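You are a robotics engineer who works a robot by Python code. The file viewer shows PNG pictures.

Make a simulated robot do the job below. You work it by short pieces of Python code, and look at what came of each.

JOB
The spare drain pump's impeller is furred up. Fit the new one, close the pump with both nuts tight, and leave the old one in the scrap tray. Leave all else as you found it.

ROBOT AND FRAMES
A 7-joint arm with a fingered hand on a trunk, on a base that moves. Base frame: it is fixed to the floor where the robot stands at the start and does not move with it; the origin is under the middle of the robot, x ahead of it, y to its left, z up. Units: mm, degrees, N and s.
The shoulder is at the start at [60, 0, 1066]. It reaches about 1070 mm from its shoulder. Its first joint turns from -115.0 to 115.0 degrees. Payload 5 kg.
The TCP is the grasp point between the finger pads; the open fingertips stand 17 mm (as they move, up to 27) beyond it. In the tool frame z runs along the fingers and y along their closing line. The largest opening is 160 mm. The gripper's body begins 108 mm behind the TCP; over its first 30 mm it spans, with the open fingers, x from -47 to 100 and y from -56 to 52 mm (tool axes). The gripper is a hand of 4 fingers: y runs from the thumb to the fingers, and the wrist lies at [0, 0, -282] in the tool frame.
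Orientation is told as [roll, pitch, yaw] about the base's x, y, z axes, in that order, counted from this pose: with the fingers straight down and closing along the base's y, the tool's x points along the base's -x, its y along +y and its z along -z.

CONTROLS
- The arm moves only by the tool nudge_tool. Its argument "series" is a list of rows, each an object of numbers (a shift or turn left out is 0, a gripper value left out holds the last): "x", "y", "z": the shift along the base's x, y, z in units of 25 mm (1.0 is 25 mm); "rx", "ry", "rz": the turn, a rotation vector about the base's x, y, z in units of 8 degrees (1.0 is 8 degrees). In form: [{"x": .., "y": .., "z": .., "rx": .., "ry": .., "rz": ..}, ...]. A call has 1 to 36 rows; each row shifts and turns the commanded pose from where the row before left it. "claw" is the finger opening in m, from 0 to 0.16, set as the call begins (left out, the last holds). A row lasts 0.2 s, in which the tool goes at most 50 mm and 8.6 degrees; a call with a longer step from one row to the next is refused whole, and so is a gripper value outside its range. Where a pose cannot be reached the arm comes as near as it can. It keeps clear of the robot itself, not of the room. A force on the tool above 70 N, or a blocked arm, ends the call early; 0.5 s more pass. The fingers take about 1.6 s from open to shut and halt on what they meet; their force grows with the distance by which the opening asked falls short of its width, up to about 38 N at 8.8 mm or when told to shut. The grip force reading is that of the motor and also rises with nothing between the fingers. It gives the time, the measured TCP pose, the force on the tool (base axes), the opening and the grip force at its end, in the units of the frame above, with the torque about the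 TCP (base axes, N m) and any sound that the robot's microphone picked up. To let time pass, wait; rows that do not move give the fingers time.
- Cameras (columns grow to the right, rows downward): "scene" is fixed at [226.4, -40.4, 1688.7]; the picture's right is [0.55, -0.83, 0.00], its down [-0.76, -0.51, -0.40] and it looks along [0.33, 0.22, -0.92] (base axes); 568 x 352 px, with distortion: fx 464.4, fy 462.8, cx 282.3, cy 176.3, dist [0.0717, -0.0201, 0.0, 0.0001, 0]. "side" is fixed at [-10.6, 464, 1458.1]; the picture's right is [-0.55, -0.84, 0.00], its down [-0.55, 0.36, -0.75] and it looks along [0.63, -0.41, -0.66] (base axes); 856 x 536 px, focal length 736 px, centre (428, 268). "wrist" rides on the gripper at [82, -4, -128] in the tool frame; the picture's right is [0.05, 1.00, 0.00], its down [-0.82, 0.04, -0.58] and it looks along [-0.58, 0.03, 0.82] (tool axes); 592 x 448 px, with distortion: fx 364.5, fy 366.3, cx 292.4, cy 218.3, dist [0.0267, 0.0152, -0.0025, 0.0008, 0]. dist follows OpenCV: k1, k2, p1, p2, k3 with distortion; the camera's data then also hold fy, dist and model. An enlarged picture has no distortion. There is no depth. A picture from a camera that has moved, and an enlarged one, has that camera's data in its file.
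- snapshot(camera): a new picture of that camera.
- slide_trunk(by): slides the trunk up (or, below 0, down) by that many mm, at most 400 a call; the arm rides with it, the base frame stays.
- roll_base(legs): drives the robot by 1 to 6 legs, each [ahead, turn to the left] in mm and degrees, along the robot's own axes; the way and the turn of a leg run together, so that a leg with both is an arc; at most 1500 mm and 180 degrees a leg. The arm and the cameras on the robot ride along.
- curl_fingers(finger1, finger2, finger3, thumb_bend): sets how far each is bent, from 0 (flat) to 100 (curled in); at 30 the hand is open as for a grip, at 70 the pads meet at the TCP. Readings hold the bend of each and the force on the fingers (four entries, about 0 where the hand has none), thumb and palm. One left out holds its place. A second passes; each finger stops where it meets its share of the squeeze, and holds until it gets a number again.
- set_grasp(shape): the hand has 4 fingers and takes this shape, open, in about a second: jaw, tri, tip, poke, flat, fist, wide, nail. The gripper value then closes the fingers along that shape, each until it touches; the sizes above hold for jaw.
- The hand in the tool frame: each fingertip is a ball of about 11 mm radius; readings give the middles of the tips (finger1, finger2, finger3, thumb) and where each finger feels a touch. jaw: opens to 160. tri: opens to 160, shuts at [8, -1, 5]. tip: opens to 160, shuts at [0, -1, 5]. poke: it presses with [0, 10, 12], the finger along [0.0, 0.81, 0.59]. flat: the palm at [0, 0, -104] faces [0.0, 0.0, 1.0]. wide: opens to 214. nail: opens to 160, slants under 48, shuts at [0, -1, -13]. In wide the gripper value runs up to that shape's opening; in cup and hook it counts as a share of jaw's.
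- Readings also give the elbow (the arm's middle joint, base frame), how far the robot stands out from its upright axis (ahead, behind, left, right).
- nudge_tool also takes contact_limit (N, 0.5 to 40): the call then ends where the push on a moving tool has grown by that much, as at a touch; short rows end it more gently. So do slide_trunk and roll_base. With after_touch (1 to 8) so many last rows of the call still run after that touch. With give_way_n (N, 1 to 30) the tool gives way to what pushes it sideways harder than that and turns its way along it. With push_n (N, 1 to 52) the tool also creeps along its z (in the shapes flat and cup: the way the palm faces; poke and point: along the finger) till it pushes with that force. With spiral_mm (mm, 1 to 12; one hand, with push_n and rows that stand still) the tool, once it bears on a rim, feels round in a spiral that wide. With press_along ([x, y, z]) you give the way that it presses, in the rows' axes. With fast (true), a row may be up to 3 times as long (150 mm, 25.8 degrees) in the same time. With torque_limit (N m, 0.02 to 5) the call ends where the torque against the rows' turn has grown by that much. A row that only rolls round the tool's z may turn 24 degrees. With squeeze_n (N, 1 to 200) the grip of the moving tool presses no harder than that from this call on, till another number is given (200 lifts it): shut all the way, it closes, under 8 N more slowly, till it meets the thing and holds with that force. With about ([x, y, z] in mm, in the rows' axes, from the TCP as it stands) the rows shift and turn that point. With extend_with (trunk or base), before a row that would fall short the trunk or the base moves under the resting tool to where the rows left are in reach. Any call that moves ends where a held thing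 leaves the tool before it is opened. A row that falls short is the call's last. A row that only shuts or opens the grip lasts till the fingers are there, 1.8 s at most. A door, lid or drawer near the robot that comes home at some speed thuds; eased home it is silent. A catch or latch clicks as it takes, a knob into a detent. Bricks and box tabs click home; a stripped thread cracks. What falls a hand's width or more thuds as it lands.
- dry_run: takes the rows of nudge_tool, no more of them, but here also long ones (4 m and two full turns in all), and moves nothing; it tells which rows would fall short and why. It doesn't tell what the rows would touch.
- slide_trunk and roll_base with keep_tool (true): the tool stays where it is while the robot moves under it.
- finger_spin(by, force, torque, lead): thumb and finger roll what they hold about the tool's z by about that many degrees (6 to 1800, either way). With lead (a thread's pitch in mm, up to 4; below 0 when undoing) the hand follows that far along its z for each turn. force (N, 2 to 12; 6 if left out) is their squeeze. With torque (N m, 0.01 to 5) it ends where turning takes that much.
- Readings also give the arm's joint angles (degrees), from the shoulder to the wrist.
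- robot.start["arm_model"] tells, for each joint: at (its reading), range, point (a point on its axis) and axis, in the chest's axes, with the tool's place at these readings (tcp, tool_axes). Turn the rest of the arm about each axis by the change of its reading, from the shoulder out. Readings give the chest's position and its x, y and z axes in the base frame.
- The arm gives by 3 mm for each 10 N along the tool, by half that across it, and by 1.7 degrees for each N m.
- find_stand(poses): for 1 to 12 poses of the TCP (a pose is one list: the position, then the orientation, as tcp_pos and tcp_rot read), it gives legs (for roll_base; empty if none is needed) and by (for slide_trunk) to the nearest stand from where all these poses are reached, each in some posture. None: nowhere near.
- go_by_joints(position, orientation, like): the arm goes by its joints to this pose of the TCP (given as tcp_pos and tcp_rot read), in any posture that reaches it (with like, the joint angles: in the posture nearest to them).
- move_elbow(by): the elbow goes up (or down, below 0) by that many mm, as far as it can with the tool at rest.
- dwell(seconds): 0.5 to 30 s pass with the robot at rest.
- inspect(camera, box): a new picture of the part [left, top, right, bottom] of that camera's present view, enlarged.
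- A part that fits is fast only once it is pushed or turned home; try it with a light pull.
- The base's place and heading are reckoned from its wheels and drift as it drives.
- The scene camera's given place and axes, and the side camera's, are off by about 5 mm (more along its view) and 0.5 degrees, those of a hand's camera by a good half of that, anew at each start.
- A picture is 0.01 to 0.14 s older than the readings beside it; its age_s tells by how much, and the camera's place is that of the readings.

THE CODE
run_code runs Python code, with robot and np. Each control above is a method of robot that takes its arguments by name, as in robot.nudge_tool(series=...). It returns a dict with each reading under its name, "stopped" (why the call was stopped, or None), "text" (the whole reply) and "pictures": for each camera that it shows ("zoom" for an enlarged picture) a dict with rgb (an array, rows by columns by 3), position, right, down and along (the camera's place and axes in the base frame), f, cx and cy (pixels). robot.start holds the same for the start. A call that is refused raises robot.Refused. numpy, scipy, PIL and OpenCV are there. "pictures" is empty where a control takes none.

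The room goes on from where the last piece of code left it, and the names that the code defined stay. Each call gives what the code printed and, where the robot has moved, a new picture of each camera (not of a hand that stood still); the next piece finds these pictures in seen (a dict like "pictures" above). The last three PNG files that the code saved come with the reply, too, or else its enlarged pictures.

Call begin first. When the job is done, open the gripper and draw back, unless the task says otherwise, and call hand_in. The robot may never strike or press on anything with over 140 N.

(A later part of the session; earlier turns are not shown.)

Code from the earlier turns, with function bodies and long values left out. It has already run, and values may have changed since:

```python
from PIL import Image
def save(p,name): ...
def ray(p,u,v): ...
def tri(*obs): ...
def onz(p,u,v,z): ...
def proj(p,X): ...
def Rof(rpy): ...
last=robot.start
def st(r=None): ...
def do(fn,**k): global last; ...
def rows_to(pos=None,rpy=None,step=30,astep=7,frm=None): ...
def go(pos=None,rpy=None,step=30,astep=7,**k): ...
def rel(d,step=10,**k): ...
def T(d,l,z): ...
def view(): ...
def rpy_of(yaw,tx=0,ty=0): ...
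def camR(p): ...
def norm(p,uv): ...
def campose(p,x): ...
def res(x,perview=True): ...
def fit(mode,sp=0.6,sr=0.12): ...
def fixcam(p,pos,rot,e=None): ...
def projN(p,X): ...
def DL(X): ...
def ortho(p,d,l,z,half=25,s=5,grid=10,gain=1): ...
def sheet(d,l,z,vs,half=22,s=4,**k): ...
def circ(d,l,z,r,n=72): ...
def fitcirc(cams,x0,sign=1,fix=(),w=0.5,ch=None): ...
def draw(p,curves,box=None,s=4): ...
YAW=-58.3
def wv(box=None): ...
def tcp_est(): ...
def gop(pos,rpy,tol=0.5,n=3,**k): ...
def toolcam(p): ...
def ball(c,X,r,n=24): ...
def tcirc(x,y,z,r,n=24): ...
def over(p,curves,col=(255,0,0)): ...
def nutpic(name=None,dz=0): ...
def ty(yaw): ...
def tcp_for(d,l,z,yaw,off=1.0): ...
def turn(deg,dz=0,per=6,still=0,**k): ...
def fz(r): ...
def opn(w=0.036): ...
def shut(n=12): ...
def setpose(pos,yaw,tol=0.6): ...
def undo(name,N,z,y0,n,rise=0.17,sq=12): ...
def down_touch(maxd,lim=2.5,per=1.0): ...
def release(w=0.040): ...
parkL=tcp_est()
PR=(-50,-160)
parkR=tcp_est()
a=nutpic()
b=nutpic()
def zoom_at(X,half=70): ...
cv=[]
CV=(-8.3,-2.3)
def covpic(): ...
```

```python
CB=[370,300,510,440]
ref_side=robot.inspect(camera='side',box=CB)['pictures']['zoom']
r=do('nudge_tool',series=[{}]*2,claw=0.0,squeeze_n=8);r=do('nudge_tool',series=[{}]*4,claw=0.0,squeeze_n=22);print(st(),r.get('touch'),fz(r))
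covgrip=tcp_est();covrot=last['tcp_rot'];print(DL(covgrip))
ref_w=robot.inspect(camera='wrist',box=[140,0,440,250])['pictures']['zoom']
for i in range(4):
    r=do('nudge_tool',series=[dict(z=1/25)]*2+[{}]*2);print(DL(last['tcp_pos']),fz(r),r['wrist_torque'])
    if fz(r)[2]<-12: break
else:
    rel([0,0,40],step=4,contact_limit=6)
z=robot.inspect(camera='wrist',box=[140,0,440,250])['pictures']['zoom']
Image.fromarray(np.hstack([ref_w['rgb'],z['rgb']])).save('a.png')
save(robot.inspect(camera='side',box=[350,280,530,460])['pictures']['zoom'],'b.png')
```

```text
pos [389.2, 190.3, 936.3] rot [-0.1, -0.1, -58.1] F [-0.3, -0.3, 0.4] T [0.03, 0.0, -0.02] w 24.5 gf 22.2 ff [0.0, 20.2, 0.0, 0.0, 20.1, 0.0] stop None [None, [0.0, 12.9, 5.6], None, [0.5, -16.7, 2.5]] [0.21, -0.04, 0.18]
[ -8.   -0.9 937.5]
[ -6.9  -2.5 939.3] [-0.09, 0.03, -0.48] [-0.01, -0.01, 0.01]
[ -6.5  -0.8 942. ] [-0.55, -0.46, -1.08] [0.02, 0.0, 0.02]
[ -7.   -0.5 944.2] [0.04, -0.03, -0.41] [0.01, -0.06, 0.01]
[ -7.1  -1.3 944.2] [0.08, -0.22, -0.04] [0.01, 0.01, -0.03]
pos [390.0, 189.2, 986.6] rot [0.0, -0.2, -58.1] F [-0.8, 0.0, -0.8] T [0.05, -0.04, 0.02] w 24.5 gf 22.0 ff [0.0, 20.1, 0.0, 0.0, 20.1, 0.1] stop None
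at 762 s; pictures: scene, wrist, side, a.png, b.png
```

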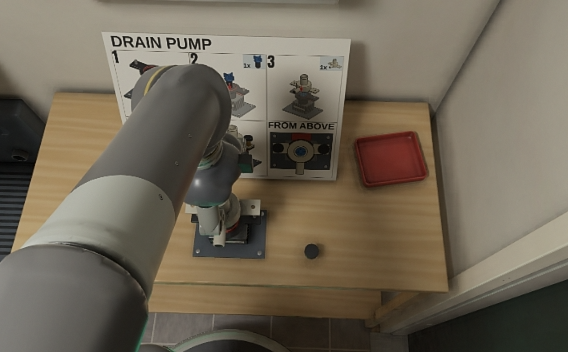

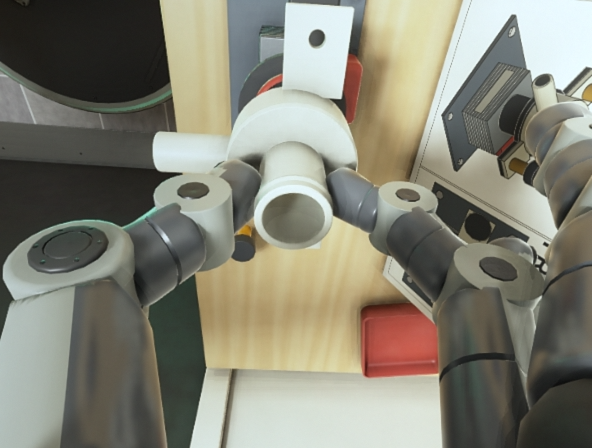

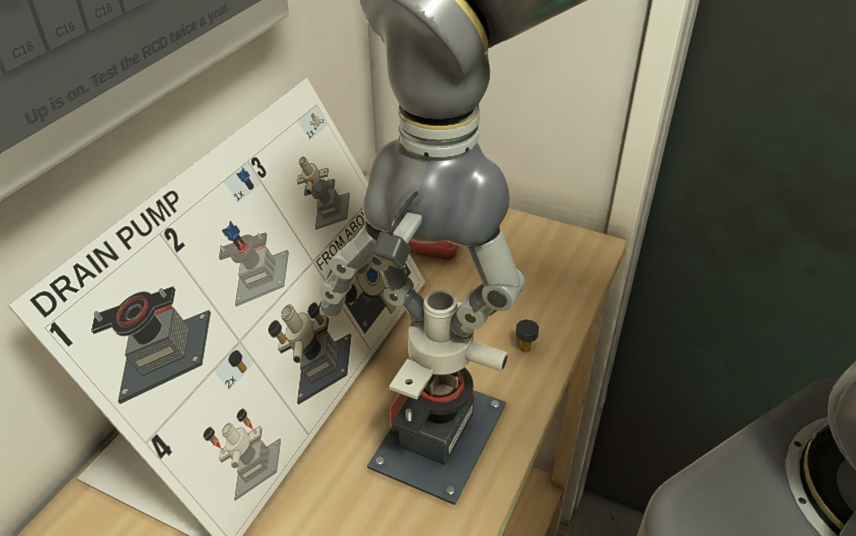

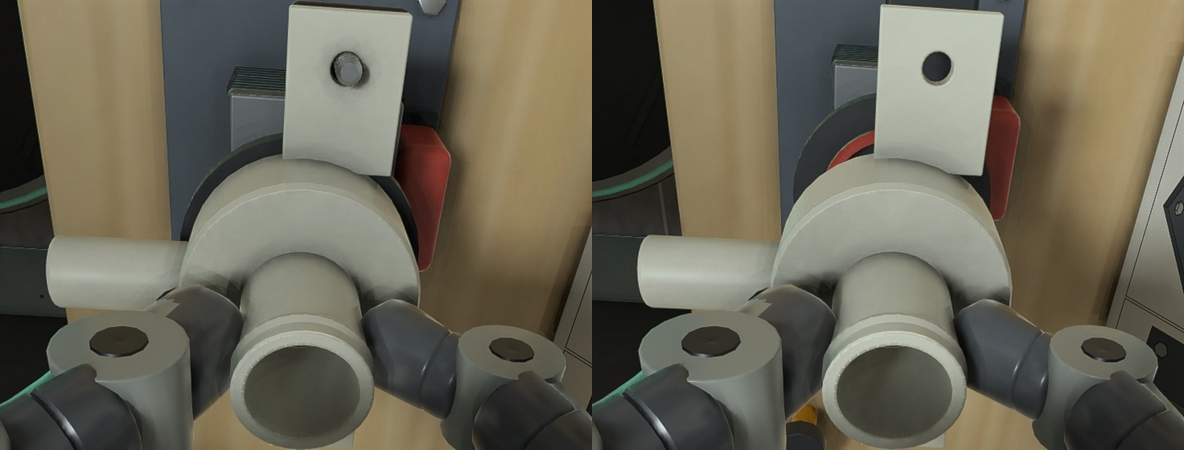

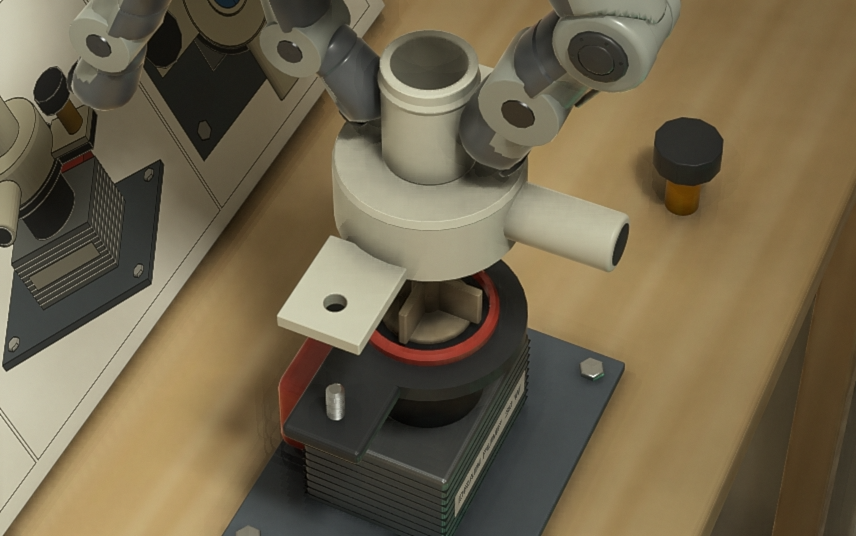

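```python
PC=(-15,-285)
go(T(-9,-2,1005),[0,0,YAW],step=10)
go(T(*PC,1005),[0,0,YAW],step=18)
gop(T(*PC,868),[0,0,YAW],step=15,contact_limit=6)
down_touch(28)
print(last['elbow'])
z=robot.inspect(camera='wrist',box=[140,0,440,250])['pictures']['zoom']
Image.fromarray(np.hstack([ref_w['rgb'],z['rgb']])).save('a.png')
```

```text
pos [390.1, 187.6, 1003.3] rot [0.2, 0.2, -58.4] F [-0.3, 0.5, -0.6] T [0.04, 0.01, 0.0] w 24.5 gf 21.5 ff [0.1, 20.2, 0.1, 0.0, 20.0, 0.0] stop None
pos [530.7, -54.4, 1007.9] rot [0.0, 0.0, -58.5] F [-0.5, 0.0, -0.8] T [-0.01, -0.01, 0.0] w 24.4 gf 21.9 ff [0.0, 20.0, 0.1, 0.1, 20.0, 0.1] stop None
pos [533.0, -55.9, 865.0] rot [0.0, 0.0, -58.0] F [0.4, -0.3, 0.2] T [0.03, -0.01, -0.02] w 24.3 gf 22.1 ff [0.0, 20.0, 0.1, 0.1, 19.9, 0.0] stop None
  -> [ -15.3 -284.7  867.3] [0.0, 0.0, -58.4] [-0.7, 0.1, -1.5] None
touch [ -13.9 -284.7  852.2] [0.1, 0.0, -58.4] [0.5, 0.0, 0.47] 24.4
[247.7, -37.2, 1408.0]
at 779 s; pictures: scene, wrist, side, a.png
```

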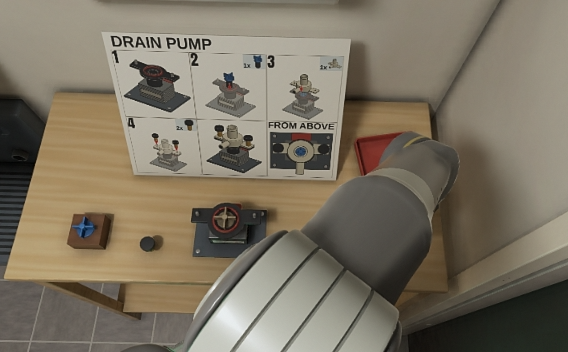

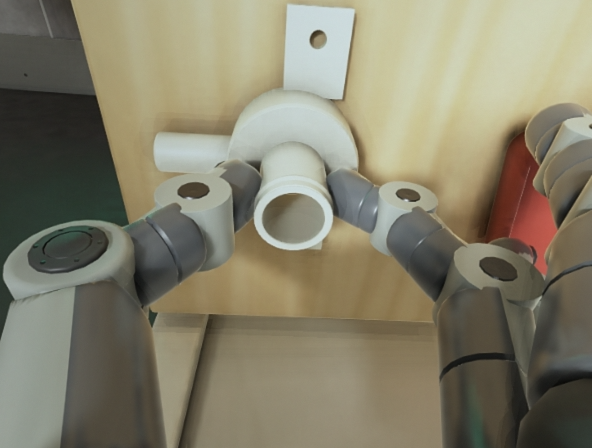

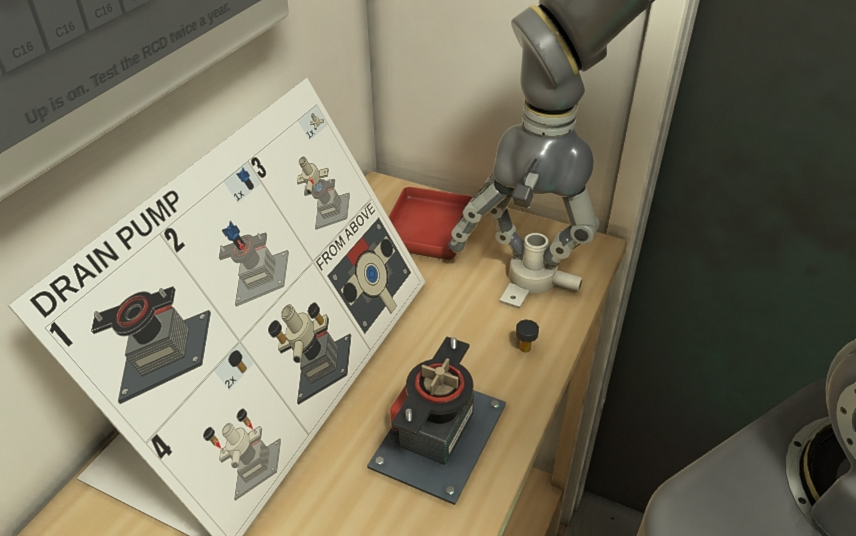

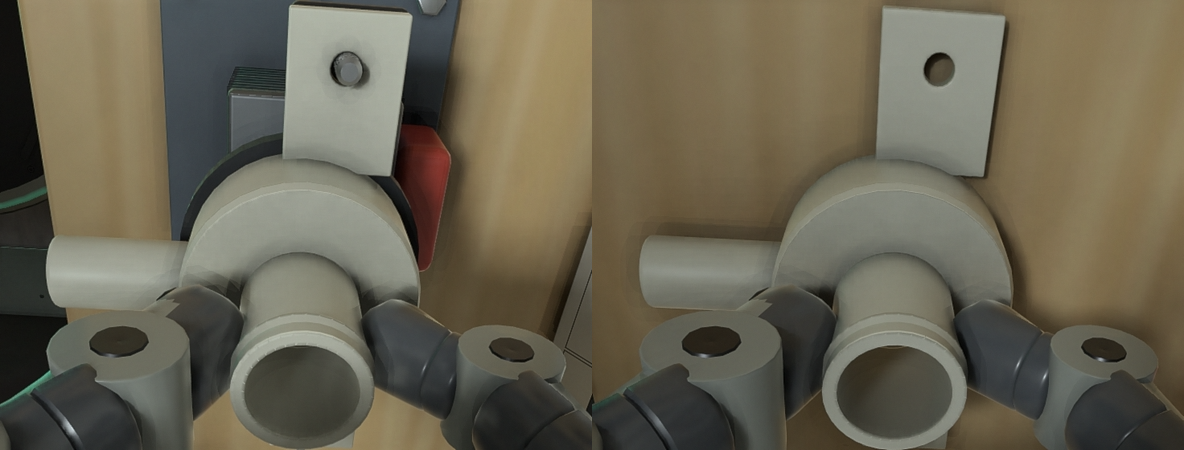

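```python
release(0.048)
parkC=tcp_est();parkCrot=last['tcp_rot'];ref_park=robot.inspect(camera='wrist',box=[140,0,440,250])['pictures']['zoom']
rel([0,0,50],step=8)
go(T(*PC,975),[0,0,YAW],step=25)
iv=[]
for pos,yw in [(T(-9,-25,975),YAW),(T(-9,5,960),YAW),(T(-5,0,965),-15),(T(0,-2,965),31.7)]:
    go(pos,[0,0,yw],step=25);do('dwell',seconds=0.5);iv.append(zoom_at(T(-9,-2,895),125))
Image.fromarray(np.vstack([np.hstack([c['rgb'][:440] for c in iv[:2]]),np.hstack([c['rgb'][:440] for c in iv[2:]])])).save('a.png')
save(robot.inspect(camera='side',box=[390,330,490,430])['pictures']['zoom'],'b.png')
```

```text
23.5 6.1 [0.1, 7.3, 0.0, 0.0, 7.6, 0.0] [0.11, 0.03, 0.47]
23.6 2.5 [0.1, 3.5, 0.0, 0.0, 3.5, 0.0] [-0.33, -0.2, 1.56]
pos [533.8, -54.8, 852.8] rot [0.0, 0.0, -58.4] F [-0.1, 0.6, 0.0] T [0.01, 0.0, -0.03] w 48.2 gf 0.1 ff [0.0, 0.0, 0.1, 0.1, 0.1, 0.0] stop None
pos [533.2, -55.2, 900.9] rot [0.0, -0.1, -58.4] F [0.2, -0.2, -0.5] T [0.0, -0.02, 0.0] w 47.9 gf 0.0 ff [0.0, 0.0, 0.0, 0.0, 0.0, 0.0] stop None
pos [532.4, -53.5, 977.1] rot [-0.1, -0.1, -57.8] F [0.3, -1.3, 0.1] T [-0.02, 0.06, 0.0] w 47.9 gf 0.1 ff [0.0, 0.0, 0.0, 0.1, 0.0, 0.0] stop None
pos [399.5, 166.4, 974.3] rot [-0.1, 0.1, -58.5] F [0.1, 0.4, 0.0] T [0.04, -0.03, 0.0] w 47.9 gf 0.0 ff [0.0, 0.0, 0.1, 0.0, 0.1, 0.0] stop None
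pos [386.4, 195.7, 960.9] rot [-0.1, 0.1, -58.4] F [-0.1, -0.1, -0.3] T [0.03, -0.02, -0.02] w 47.9 gf 0.1 ff [0.1, 0.0, 0.0, 0.0, 0.0, 0.1] stop None
pos [391.2, 191.1, 963.8] rot [0.0, 0.2, -14.9] F [0.7, -0.1, -0.6] T [0.0, -0.02, -0.01] w 47.9 gf 0.0 ff [0.1, 0.1, 0.1, 0.0, 0.1, 0.0] stop None
pos [397.1, 193.2, 964.1] rot [-0.3, 0.1, 32.0] F [0.8, 0.2, -0.3] T [0.01, 0.02, -0.03] w 47.9 gf 0.1 ff [0.0, 0.1, 0.0, 0.0, 0.0, 0.0] stop None
at 795 s; pictures: scene, wrist, side, a.png, b.png
```

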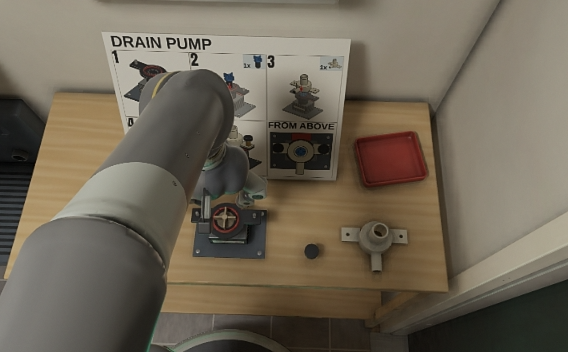

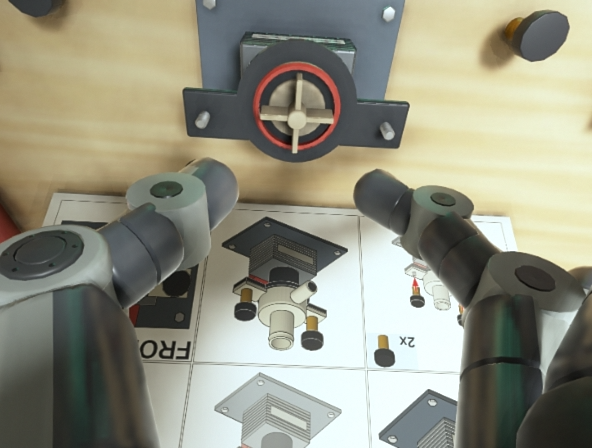

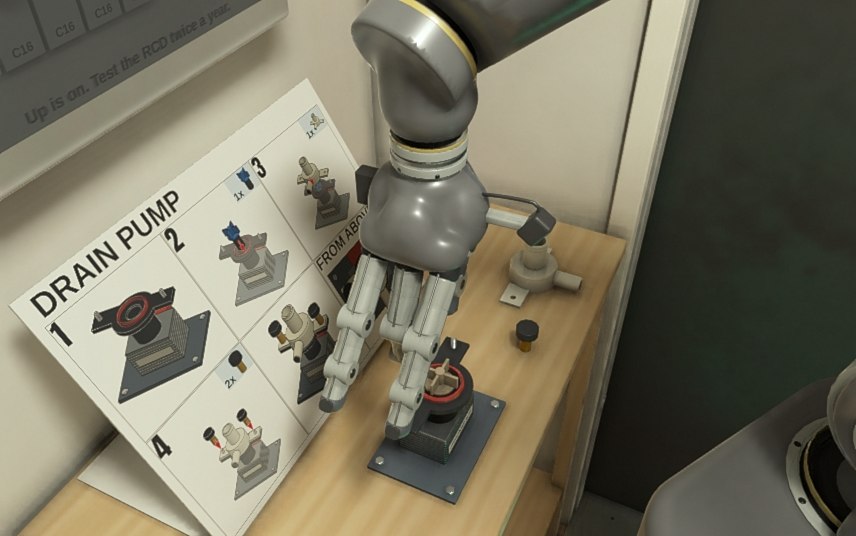

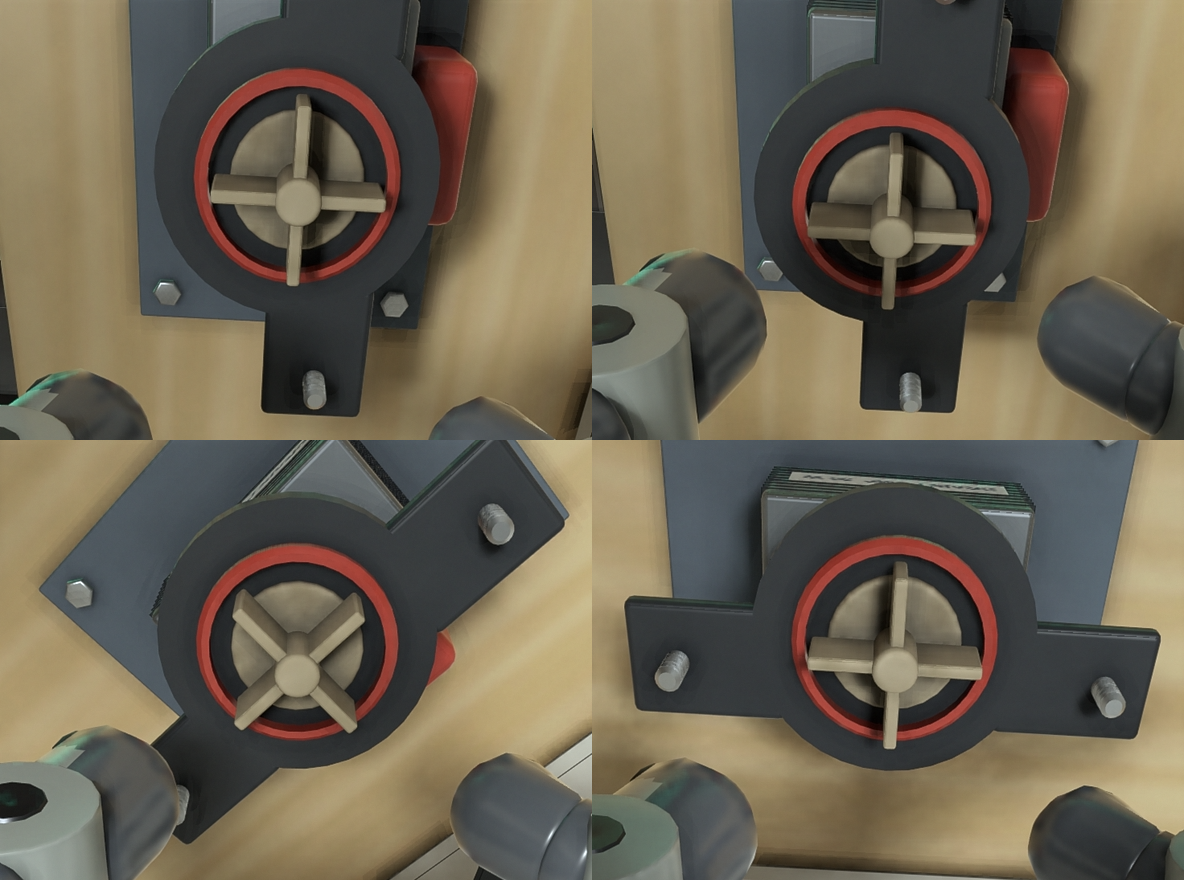

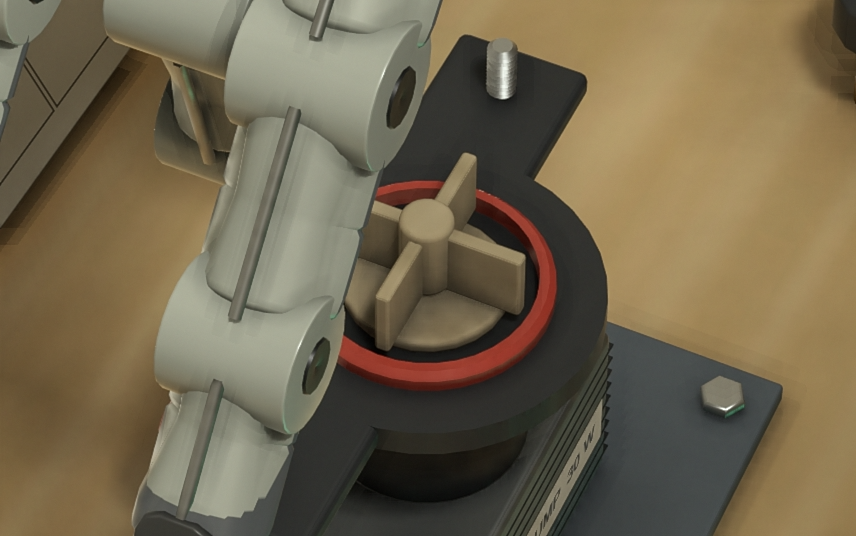

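```python
def tdl(*o):
    X,e=tri(*o);return DL(X),e
print('hub',tdl((iv[0],298,202),(iv[1],300,235),(iv[2],296,235),(iv[3],302,231)))
print('hub fit',fitcirc(iv,[-9,-2,908,5],sign=-1,w=0.3))
print('blade -l',tdl((iv[0],293,284),(iv[1],296,307),(iv[2],238,285),(iv[3],217,222)))
print('blade +d',tdl((iv[0],385,206),(iv[1],382,239),(iv[2],353,287),(iv[3],297,307)))
print('disc',fitcirc(iv,[-9,-2,889,16],sign=-1,w=0.3))
red=[1,-1,0,10]
print('seal out',fitcirc(iv,[-9,-2,889,26],sign=-1,w=0.3,ch=red))
print('seal in',fitcirc(iv,[-9,-2,889,22],sign=1,w=0.3,ch=red))
print('flange',fitcirc(iv,[-9,-2,887,36],sign=1,w=0.3))
print('studR top',tdl((iv[0],314,399),(iv[1],320,403),(iv[3],75,239)))
print('studL top',tdl((iv[2],501,92),(iv[3],521,266)))
print('ear corner',tdl((iv[0],263,411),(iv[1],269,407),(iv[3],35,158)))
```

```text
hub (array([ -9. ,  -1.6, 900.7]), [0.3, 0.6, 0.7, 0.7])
hub fit (array([ -9.77,  -0.98, 908.72,   6.32]), np.float64(0.56))
blade -l (array([ -9.2, -21.2, 899.6]), [0.3, 1.0, 0.4, 1.1])
blade +d (array([ 10.5,  -1.8, 899.7]), [0.4, 0.8, 0.3, 0.9])
disc (array([ -9.14,  -0.26, 888.66,  15.88]), np.float64(1.25))
seal out (array([ -9.01,  -1.73, 884.24,  25.01]), np.float64(2.45))
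seal in (array([ -9.01,  -1.76, 886.31,  21.42]), np.float64(1.93))
flange (array([ -7.16,  -2.95, 885.01,  37.08]), np.float64(0.22))
studR top (array([ -1. , -55. , 893.3]), [0.2, 1.0, 0.8])
studL top (array([ -1.9,  51. , 897.5]), [0.7, 0.7])
ear corner (array([-15. , -66.2, 880.3]), [0.4, 1.1, 1.4])
at 795 s; pictures: none, as the robot has not moved
```

```python
IM=(-9.2,-1.7);YI=-13.3
do('nudge_tool',series=[{}]*3,claw=0.028)
gop(tcp_for(*IM,935,YI,0.3),[0,0,YI],step=15)
gop(tcp_for(*IM,915,YI,0.3),[0,0,YI],step=8,contact_limit=3)
def imppic(dz=0):
    z=robot.inspect(camera='wrist',box=[190,100,400,260])['pictures']['zoom'];tc=toolcam(z)
    return over(tc,[tcirc(0,-0.3,5+dz,5,12),tcirc(0,-0.3,18+dz,16)])
a=imppic(9)
down_touch(14,lim=2.5,per=0.7)
print(last['fingertips'],last.get('touch'))
b=imppic()
Image.fromarray(np.hstack([a,b])).save('a.png')
save(robot.inspect(camera='side',box=[390,330,490,430])['pictures']['zoom'],'b.png')
```

```text
pos [388.4, 190.0, 935.6] rot [0.1, -0.1, -13.2] F [-0.6, -0.7, 0.4] T [0.01, 0.0, 0.01] w 28.9 gf 0.0 ff [0.0, 0.1, 0.0, 0.1, 0.0, 0.0] stop None
  -> [ -9.4  -1.1 935.9] [0.0, -0.1, -13.2] [0.4, 0.0, 0.3] None
pos [389.5, 189.3, 914.2] rot [0.0, -0.1, -13.2] F [0.2, -0.2, -0.4] T [0.01, 0.0, 0.04] w 28.9 gf 0.0 ff [0.0, 0.0, 0.0, 0.0, 0.0, 0.1] stop None
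  -> [ -8.5  -1.8 915.6] [0.0, -0.1, -13.1] [-0.2, -0.2, -0.5] None
touch [ -9.7  -1.  905.2] [0.0, -0.1, -13.1] [0.23, 0.39, 0.4] 30.8
[[29.9, 125.4, -14.5], [0.0, 25.0, 6.0], [-30.3, 121.9, -11.6], [0.1, -26.1, 4.0]] [None, [4.4, 23.3, 18.4], None, None]
at 808 s; pictures: scene, wrist, side, a.png, b.png
```

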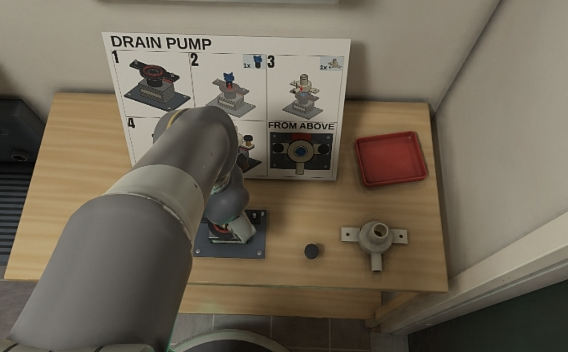

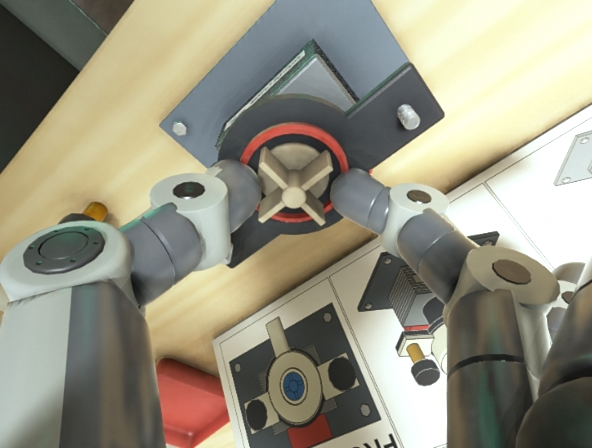

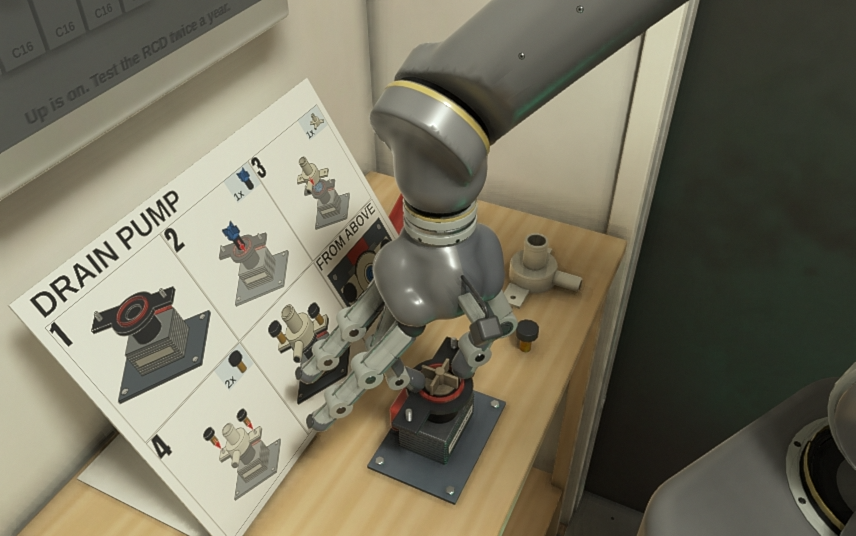

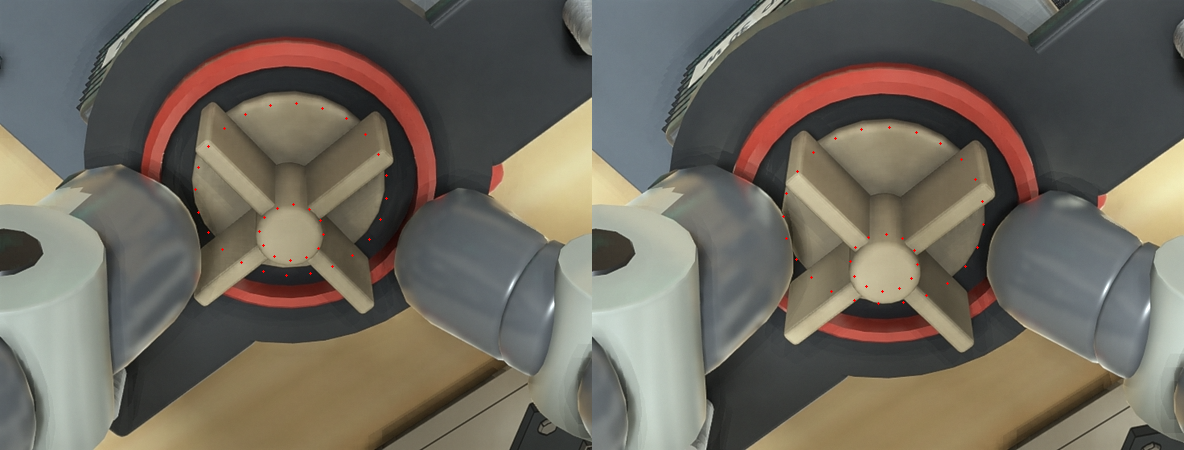

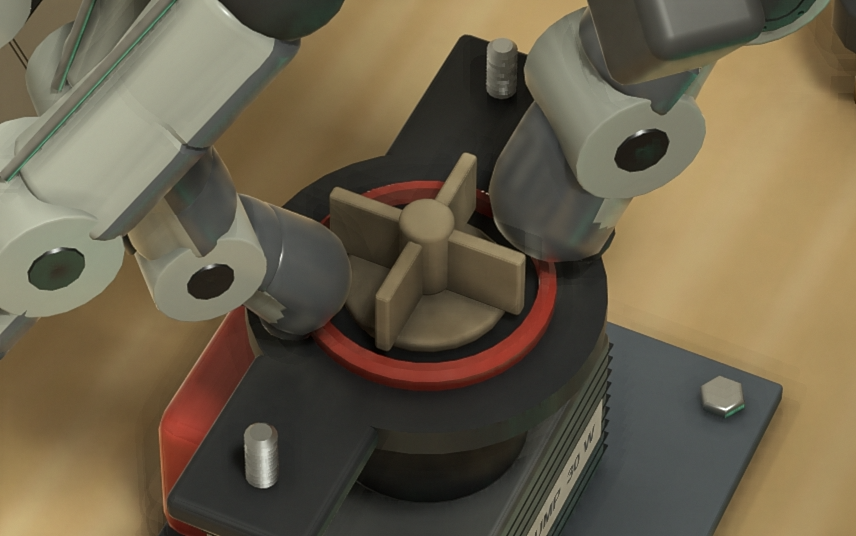

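```python
do('nudge_tool',series=[dict(z=0.6/25),{}])
r=do('nudge_tool',series=[{}]*2,claw=0.0,squeeze_n=5);print(st(),r.get('touch'),fz(r))
r=do('nudge_tool',series=[{}]*4,claw=0.0,squeeze_n=15);print(st(),r.get('touch'),fz(r),r['fingertips'])
impgrip=tcp_est();print(DL(impgrip))
ref_imp=robot.inspect(camera='wrist',box=[190,100,400,260])['pictures']['zoom']
a=imppic()
for i in range(6):
    r=do('nudge_tool',series=[dict(z=1/25),{},{},{}]);print(DL(last['tcp_pos']),fz(r),r['grip_width'],r.get('touch'))
    if fz(r)[2]<-10: break
b=imppic()
Image.fromarray(np.hstack([a,b])).save('a.png')
save(robot.inspect(camera='side',box=[390,330,490,430])['pictures']['zoom'],'b.png')
```

```text
pos [389.5, 190.1, 906.0] rot [0.2, -0.2, -13.3] F [0.5, -0.2, 1.9] T [0.04, -0.03, 0.0] w 19.1 gf 5.3 ff [0.0, 5.6, 0.0, 0.0, 6.2, 0.0] stop None [None, [2.3, 22.8, 19.1], None, [-2.3, -24.8, 19.2]] [0.29, -0.48, 1.62]
pos [389.5, 190.1, 905.9] rot [0.3, -0.2, -13.3] F [0.0, 0.9, 1.4] T [0.04, -0.02, -0.01] w 19.8 gf 14.9 ff [0.0, 13.9, 0.0, 0.0, 13.9, 0.0] stop None [None, [1.9, 22.1, 18.8], None, [-2.1, -24.9, 18.7]] [0.65, 0.55, 1.2] [[29.9, 106.4, -0.2], [0.0, 23.8, 6.9], [-29.7, 94.9, 3.6], [0.4, -22.4, 4.5]]
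[ -7.9  -1.6 906.3]
[ -8.2  -0.9 905.9] [2.07, 0.82, 0.22] 19.8 [None, [2.0, 21.7, 18.3], None, [-1.5, -24.8, 18.8]]
[ -8.1  -0.8 906. ] [0.44, 0.27, -0.11] 19.8 [None, [1.8, 21.4, 18.5], None, [-2.2, -25.1, 18.7]]
[ -8.5  -1.6 910.3] [-0.14, -0.1, 1.05] 13.7 [None, [0.5, 7.0, 6.4], None, [-0.1, -9.8, 5.8]]
[ -8.4  -1.5 910.6] [0.17, 0.25, 1.33] 13.6 [None, [0.3, 6.9, 6.0], None, [0.0, -9.5, 5.9]]
[ -7.2  -1.8 909.1] [0.06, 0.51, -0.71] 13.4 [None, [-0.4, 6.6, 7.1], None, [0.3, -8.1, 6.2]]
[ -8.2  -1.9 911.9] [0.39, 0.09, -0.85] 12.7 [None, [0.3, 5.3, 6.6], None, [-0.7, -10.4, 5.7]]
at 818 s; pictures: scene, wrist, side, a.png, b.png
```

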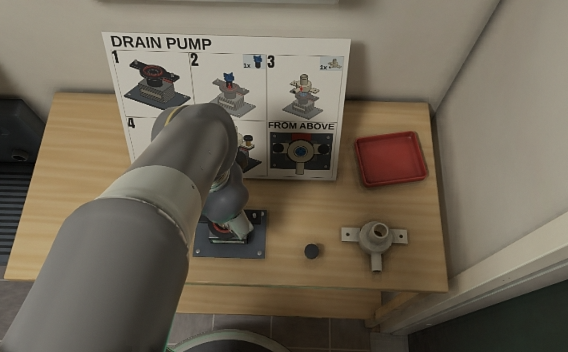

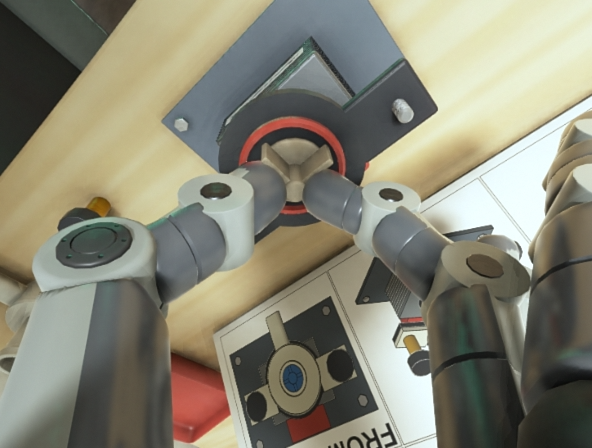

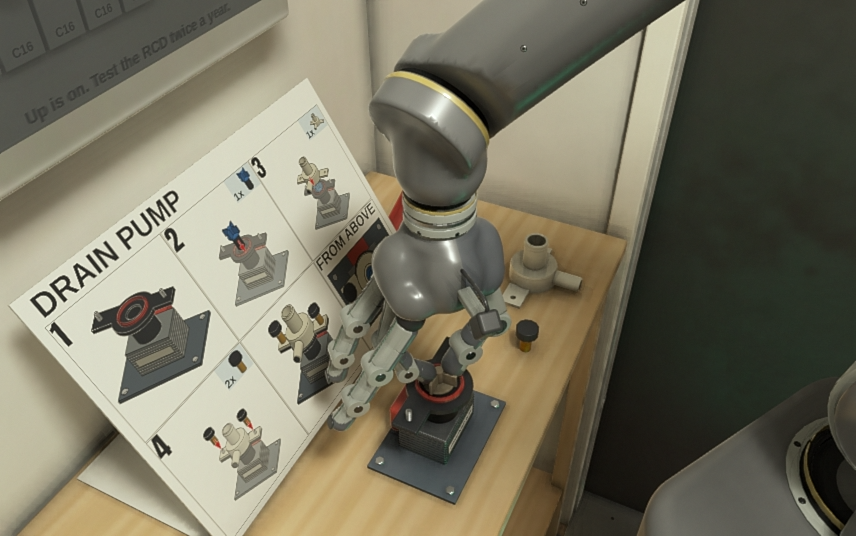

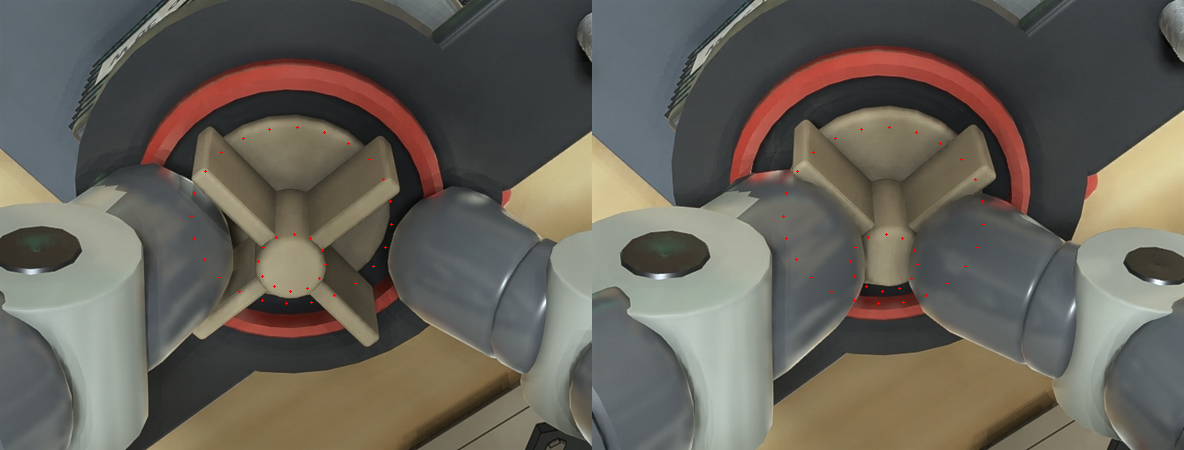

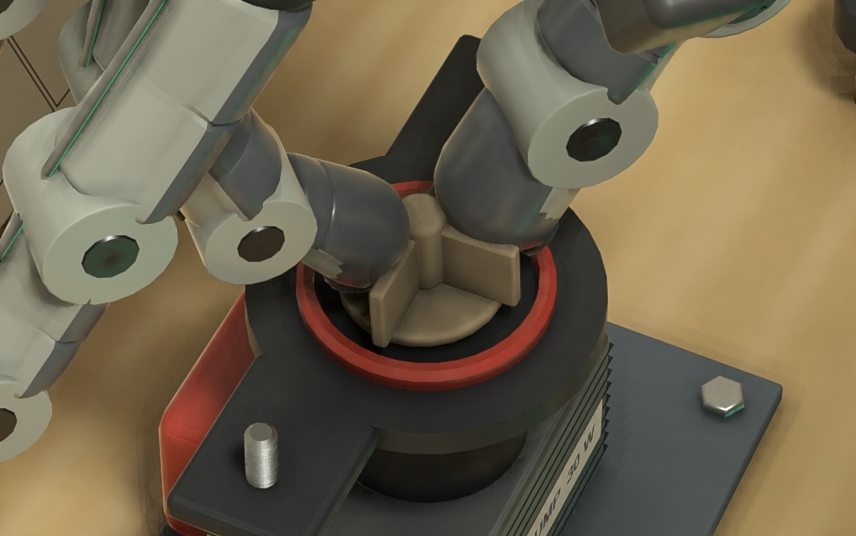

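```python
down_touch(4,lim=2.5,per=0.7)
r=do('nudge_tool',series=[{}]*4,claw=0.018);print(st(),r['fingertips'],r.get('touch'))
down_touch(7,lim=2.0,per=0.5);print(last.get('touch'),last['fingertips'])
a=imppic()
Image.fromarray(a).save('a.png')
save(robot.inspect(camera='side',box=[390,330,490,430])['pictures']['zoom'],'b.png')
```

```text
touch [ -9.1  -1.9 910.5] [0.1, -0.1, -13.2] [0.0, 0.36, 0.66] 12.6
pos [388.6, 189.1, 911.1] rot [0.1, -0.1, -13.2] F [-0.5, -0.1, -0.2] T [-0.01, -0.02, 0.02] w 16.8 gf 0.1 ff [0.0, 0.2, 0.0, 0.0, 0.6, 0.1] stop None [[30.8, 105.0, 0.8], [0.6, 14.1, 4.4], [-30.2, 94.0, 5.2], [0.4, -19.9, 3.7]] [None, None, None, [-0.9, -10.5, 7.4]]
touch [ -8.4  -1.4 906.8] [-0.1, -0.1, -13.2] [-0.04, 0.05, 2.22] 17.8
[None, [0.2, 7.8, 4.2], None, [1.7, -15.0, 10.6]] [[30.8, 105.0, 0.8], [-0.1, 15.3, 4.0], [-30.2, 94.0, 5.2], [0.4, -18.5, 3.1]]
at 824 s; pictures: scene, wrist, side, a.png, b.png
```

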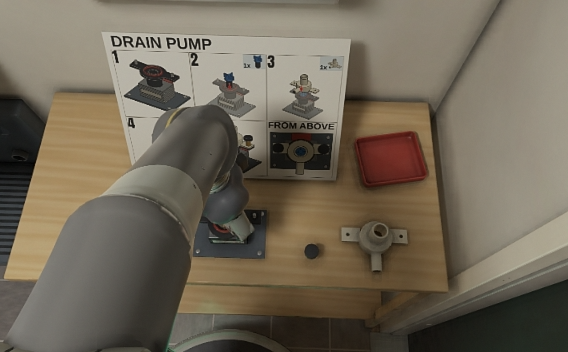

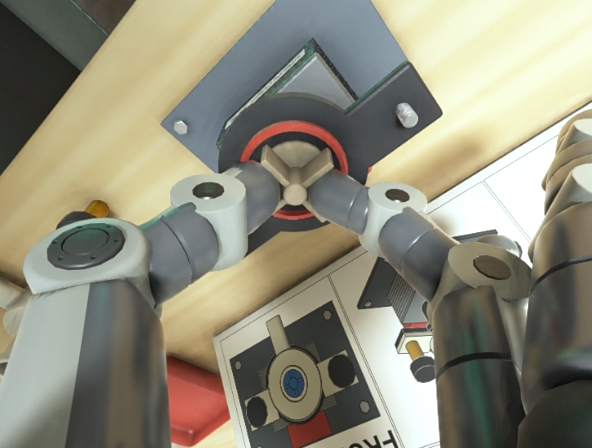

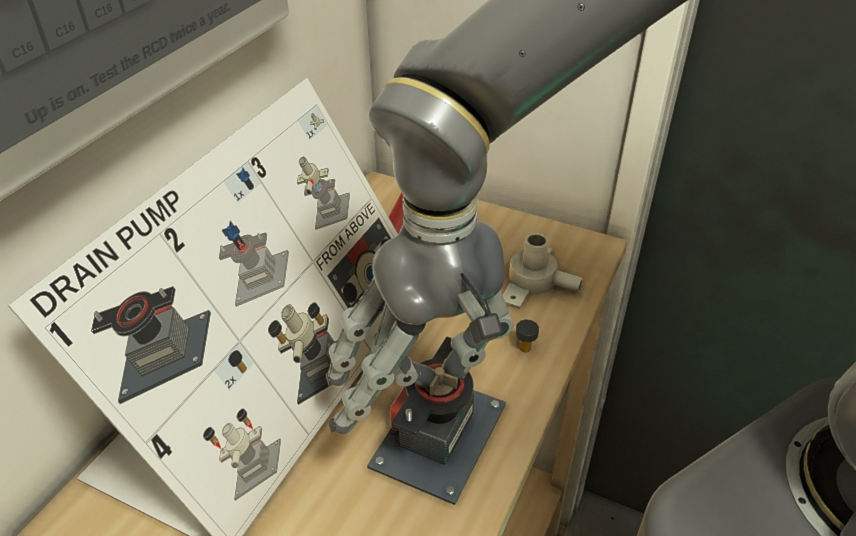

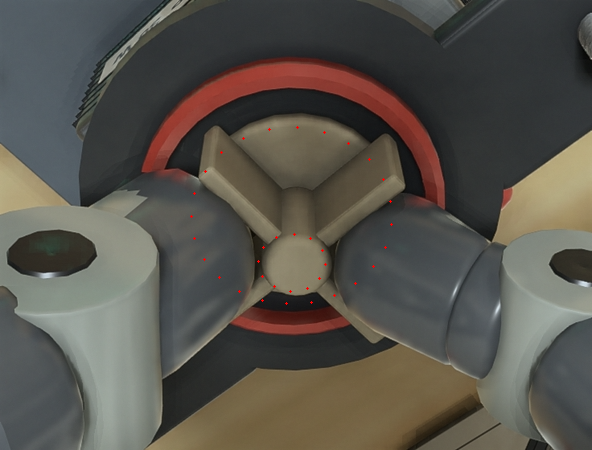

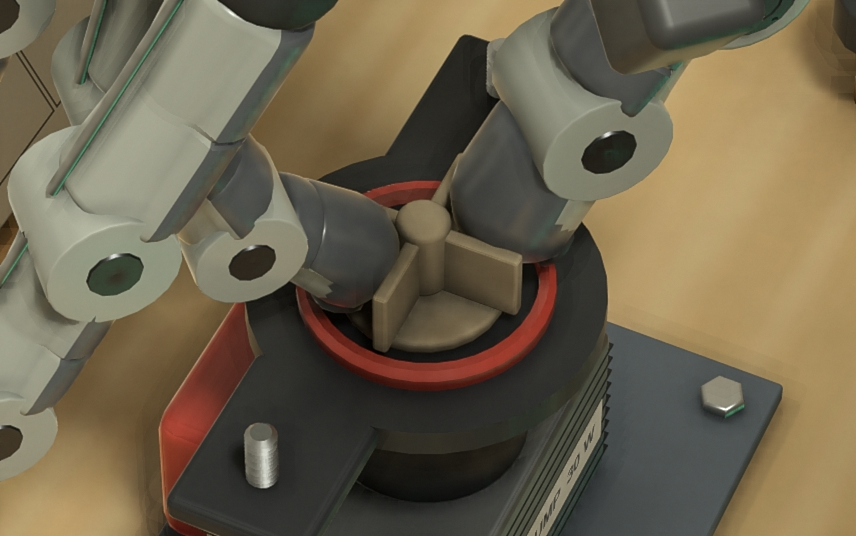

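```python
do('nudge_tool',series=[dict(z=1.0/25),{}])
r=do('nudge_tool',series=[{}]*2,claw=0.0,squeeze_n=6);print(st(),r.get('touch'),fz(r))
r=do('nudge_tool',series=[{}]*4,claw=0.0,squeeze_n=16);print(st(),r.get('touch'),fz(r),r['fingertips'])
impgrip=tcp_est();print(DL(impgrip))
ref_imp=robot.inspect(camera='wrist',box=[190,100,400,260])['pictures']['zoom']
a=imppic()
for i in range(10):
    r=do('nudge_tool',series=[dict(z=1/25)]*2+[{}]*3);print(DL(last['tcp_pos']),fz(r),r['grip_width'],r.get('touch'))
    if fz(r)[2]<-10: break
b=imppic()
Image.fromarray(np.hstack([a,b])).save('a.png')
save(robot.inspect(camera='side',box=[390,320,490,420])['pictures']['zoom'],'b.png')
```

```text
pos [389.4, 189.5, 906.9] rot [0.0, -0.1, -13.2] F [-0.1, -0.1, -0.4] T [0.0, 0.02, -0.03] w 14.0 gf 6.1 ff [0.0, 3.1, 0.0, 0.1, 3.3, 0.1] stop None [None, [-0.3, 8.3, 4.7], None, [0.7, -10.8, 4.8]] [0.15, 0.15, 0.18]
pos [389.4, 189.5, 906.7] rot [0.0, -0.1, -13.2] F [0.6, -0.6, -0.5] T [0.01, 0.03, 0.0] w 12.5 gf 16.7 ff [0.1, 11.7, 0.0, 0.0, 11.4, 0.1] stop None [None, [-0.5, 6.9, 5.2], None, [0.6, -9.8, 4.9]] [0.01, -0.21, 0.14] [[30.1, 107.4, -1.3], [-0.5, 13.0, 5.2], [-29.9, 95.4, 4.6], [-0.4, -17.3, 2.9]]
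[ -8.8  -1.2 907.8]
[ -8.5  -1.  910.2] [-0.09, 0.14, 0.11] 12.5 [None, [-0.8, 7.7, 4.9], None, [0.1, -10.8, 4.9]]
[ -8.3  -0.8 913.2] [-0.12, 0.03, -0.55] 12.5 [None, [-0.2, 6.8, 5.3], None, [-0.1, -10.2, 5.2]]
[ -7.5  -0.8 913.9] [-0.23, -0.13, -0.61] 12.5 [None, [-0.5, 6.3, 5.0], None, [0.8, -9.2, 5.1]]
[ -8.4  -1.3 916. ] [-0.1, -0.32, -0.43] 12.4 [None, [-0.1, 6.8, 5.5], None, [-0.9, -9.7, 4.6]]
[ -8.6  -1.5 917.9] [-0.11, 0.35, -0.16] 12.5 [None, [0.1, 7.1, 4.7], None, [0.2, -10.4, 5.3]]
[ -9.   -2.4 919.4] [0.2, 0.0, -0.53] 12.5 [None, [-0.3, 6.6, 5.1], None, [0.0, -9.7, 4.5]]
[ -8.8  -0.2 922.6] [0.56, -0.38, -0.62] 12.5 [None, [-0.1, 6.9, 4.8], None, [0.1, -9.5, 4.7]]
[ -8.6  -1.4 925.5] [0.14, -0.01, -0.75] 12.5 [None, [0.2, 7.3, 4.6], None, [-0.3, -10.0, 4.7]]
[ -8.6  -1.1 925.5] [-0.14, -0.04, -0.6] 12.5 [None, [-0.2, 7.6, 4.6], None, [0.8, -9.9, 4.1]]
[ -8.1  -1.8 926.7] [0.11, -0.2, -0.64] 12.5 [None, [0.6, 7.5, 6.0], None, [-0.2, -10.0, 5.2]]
at 838 s; pictures: scene, wrist, side, a.png, b.png
```

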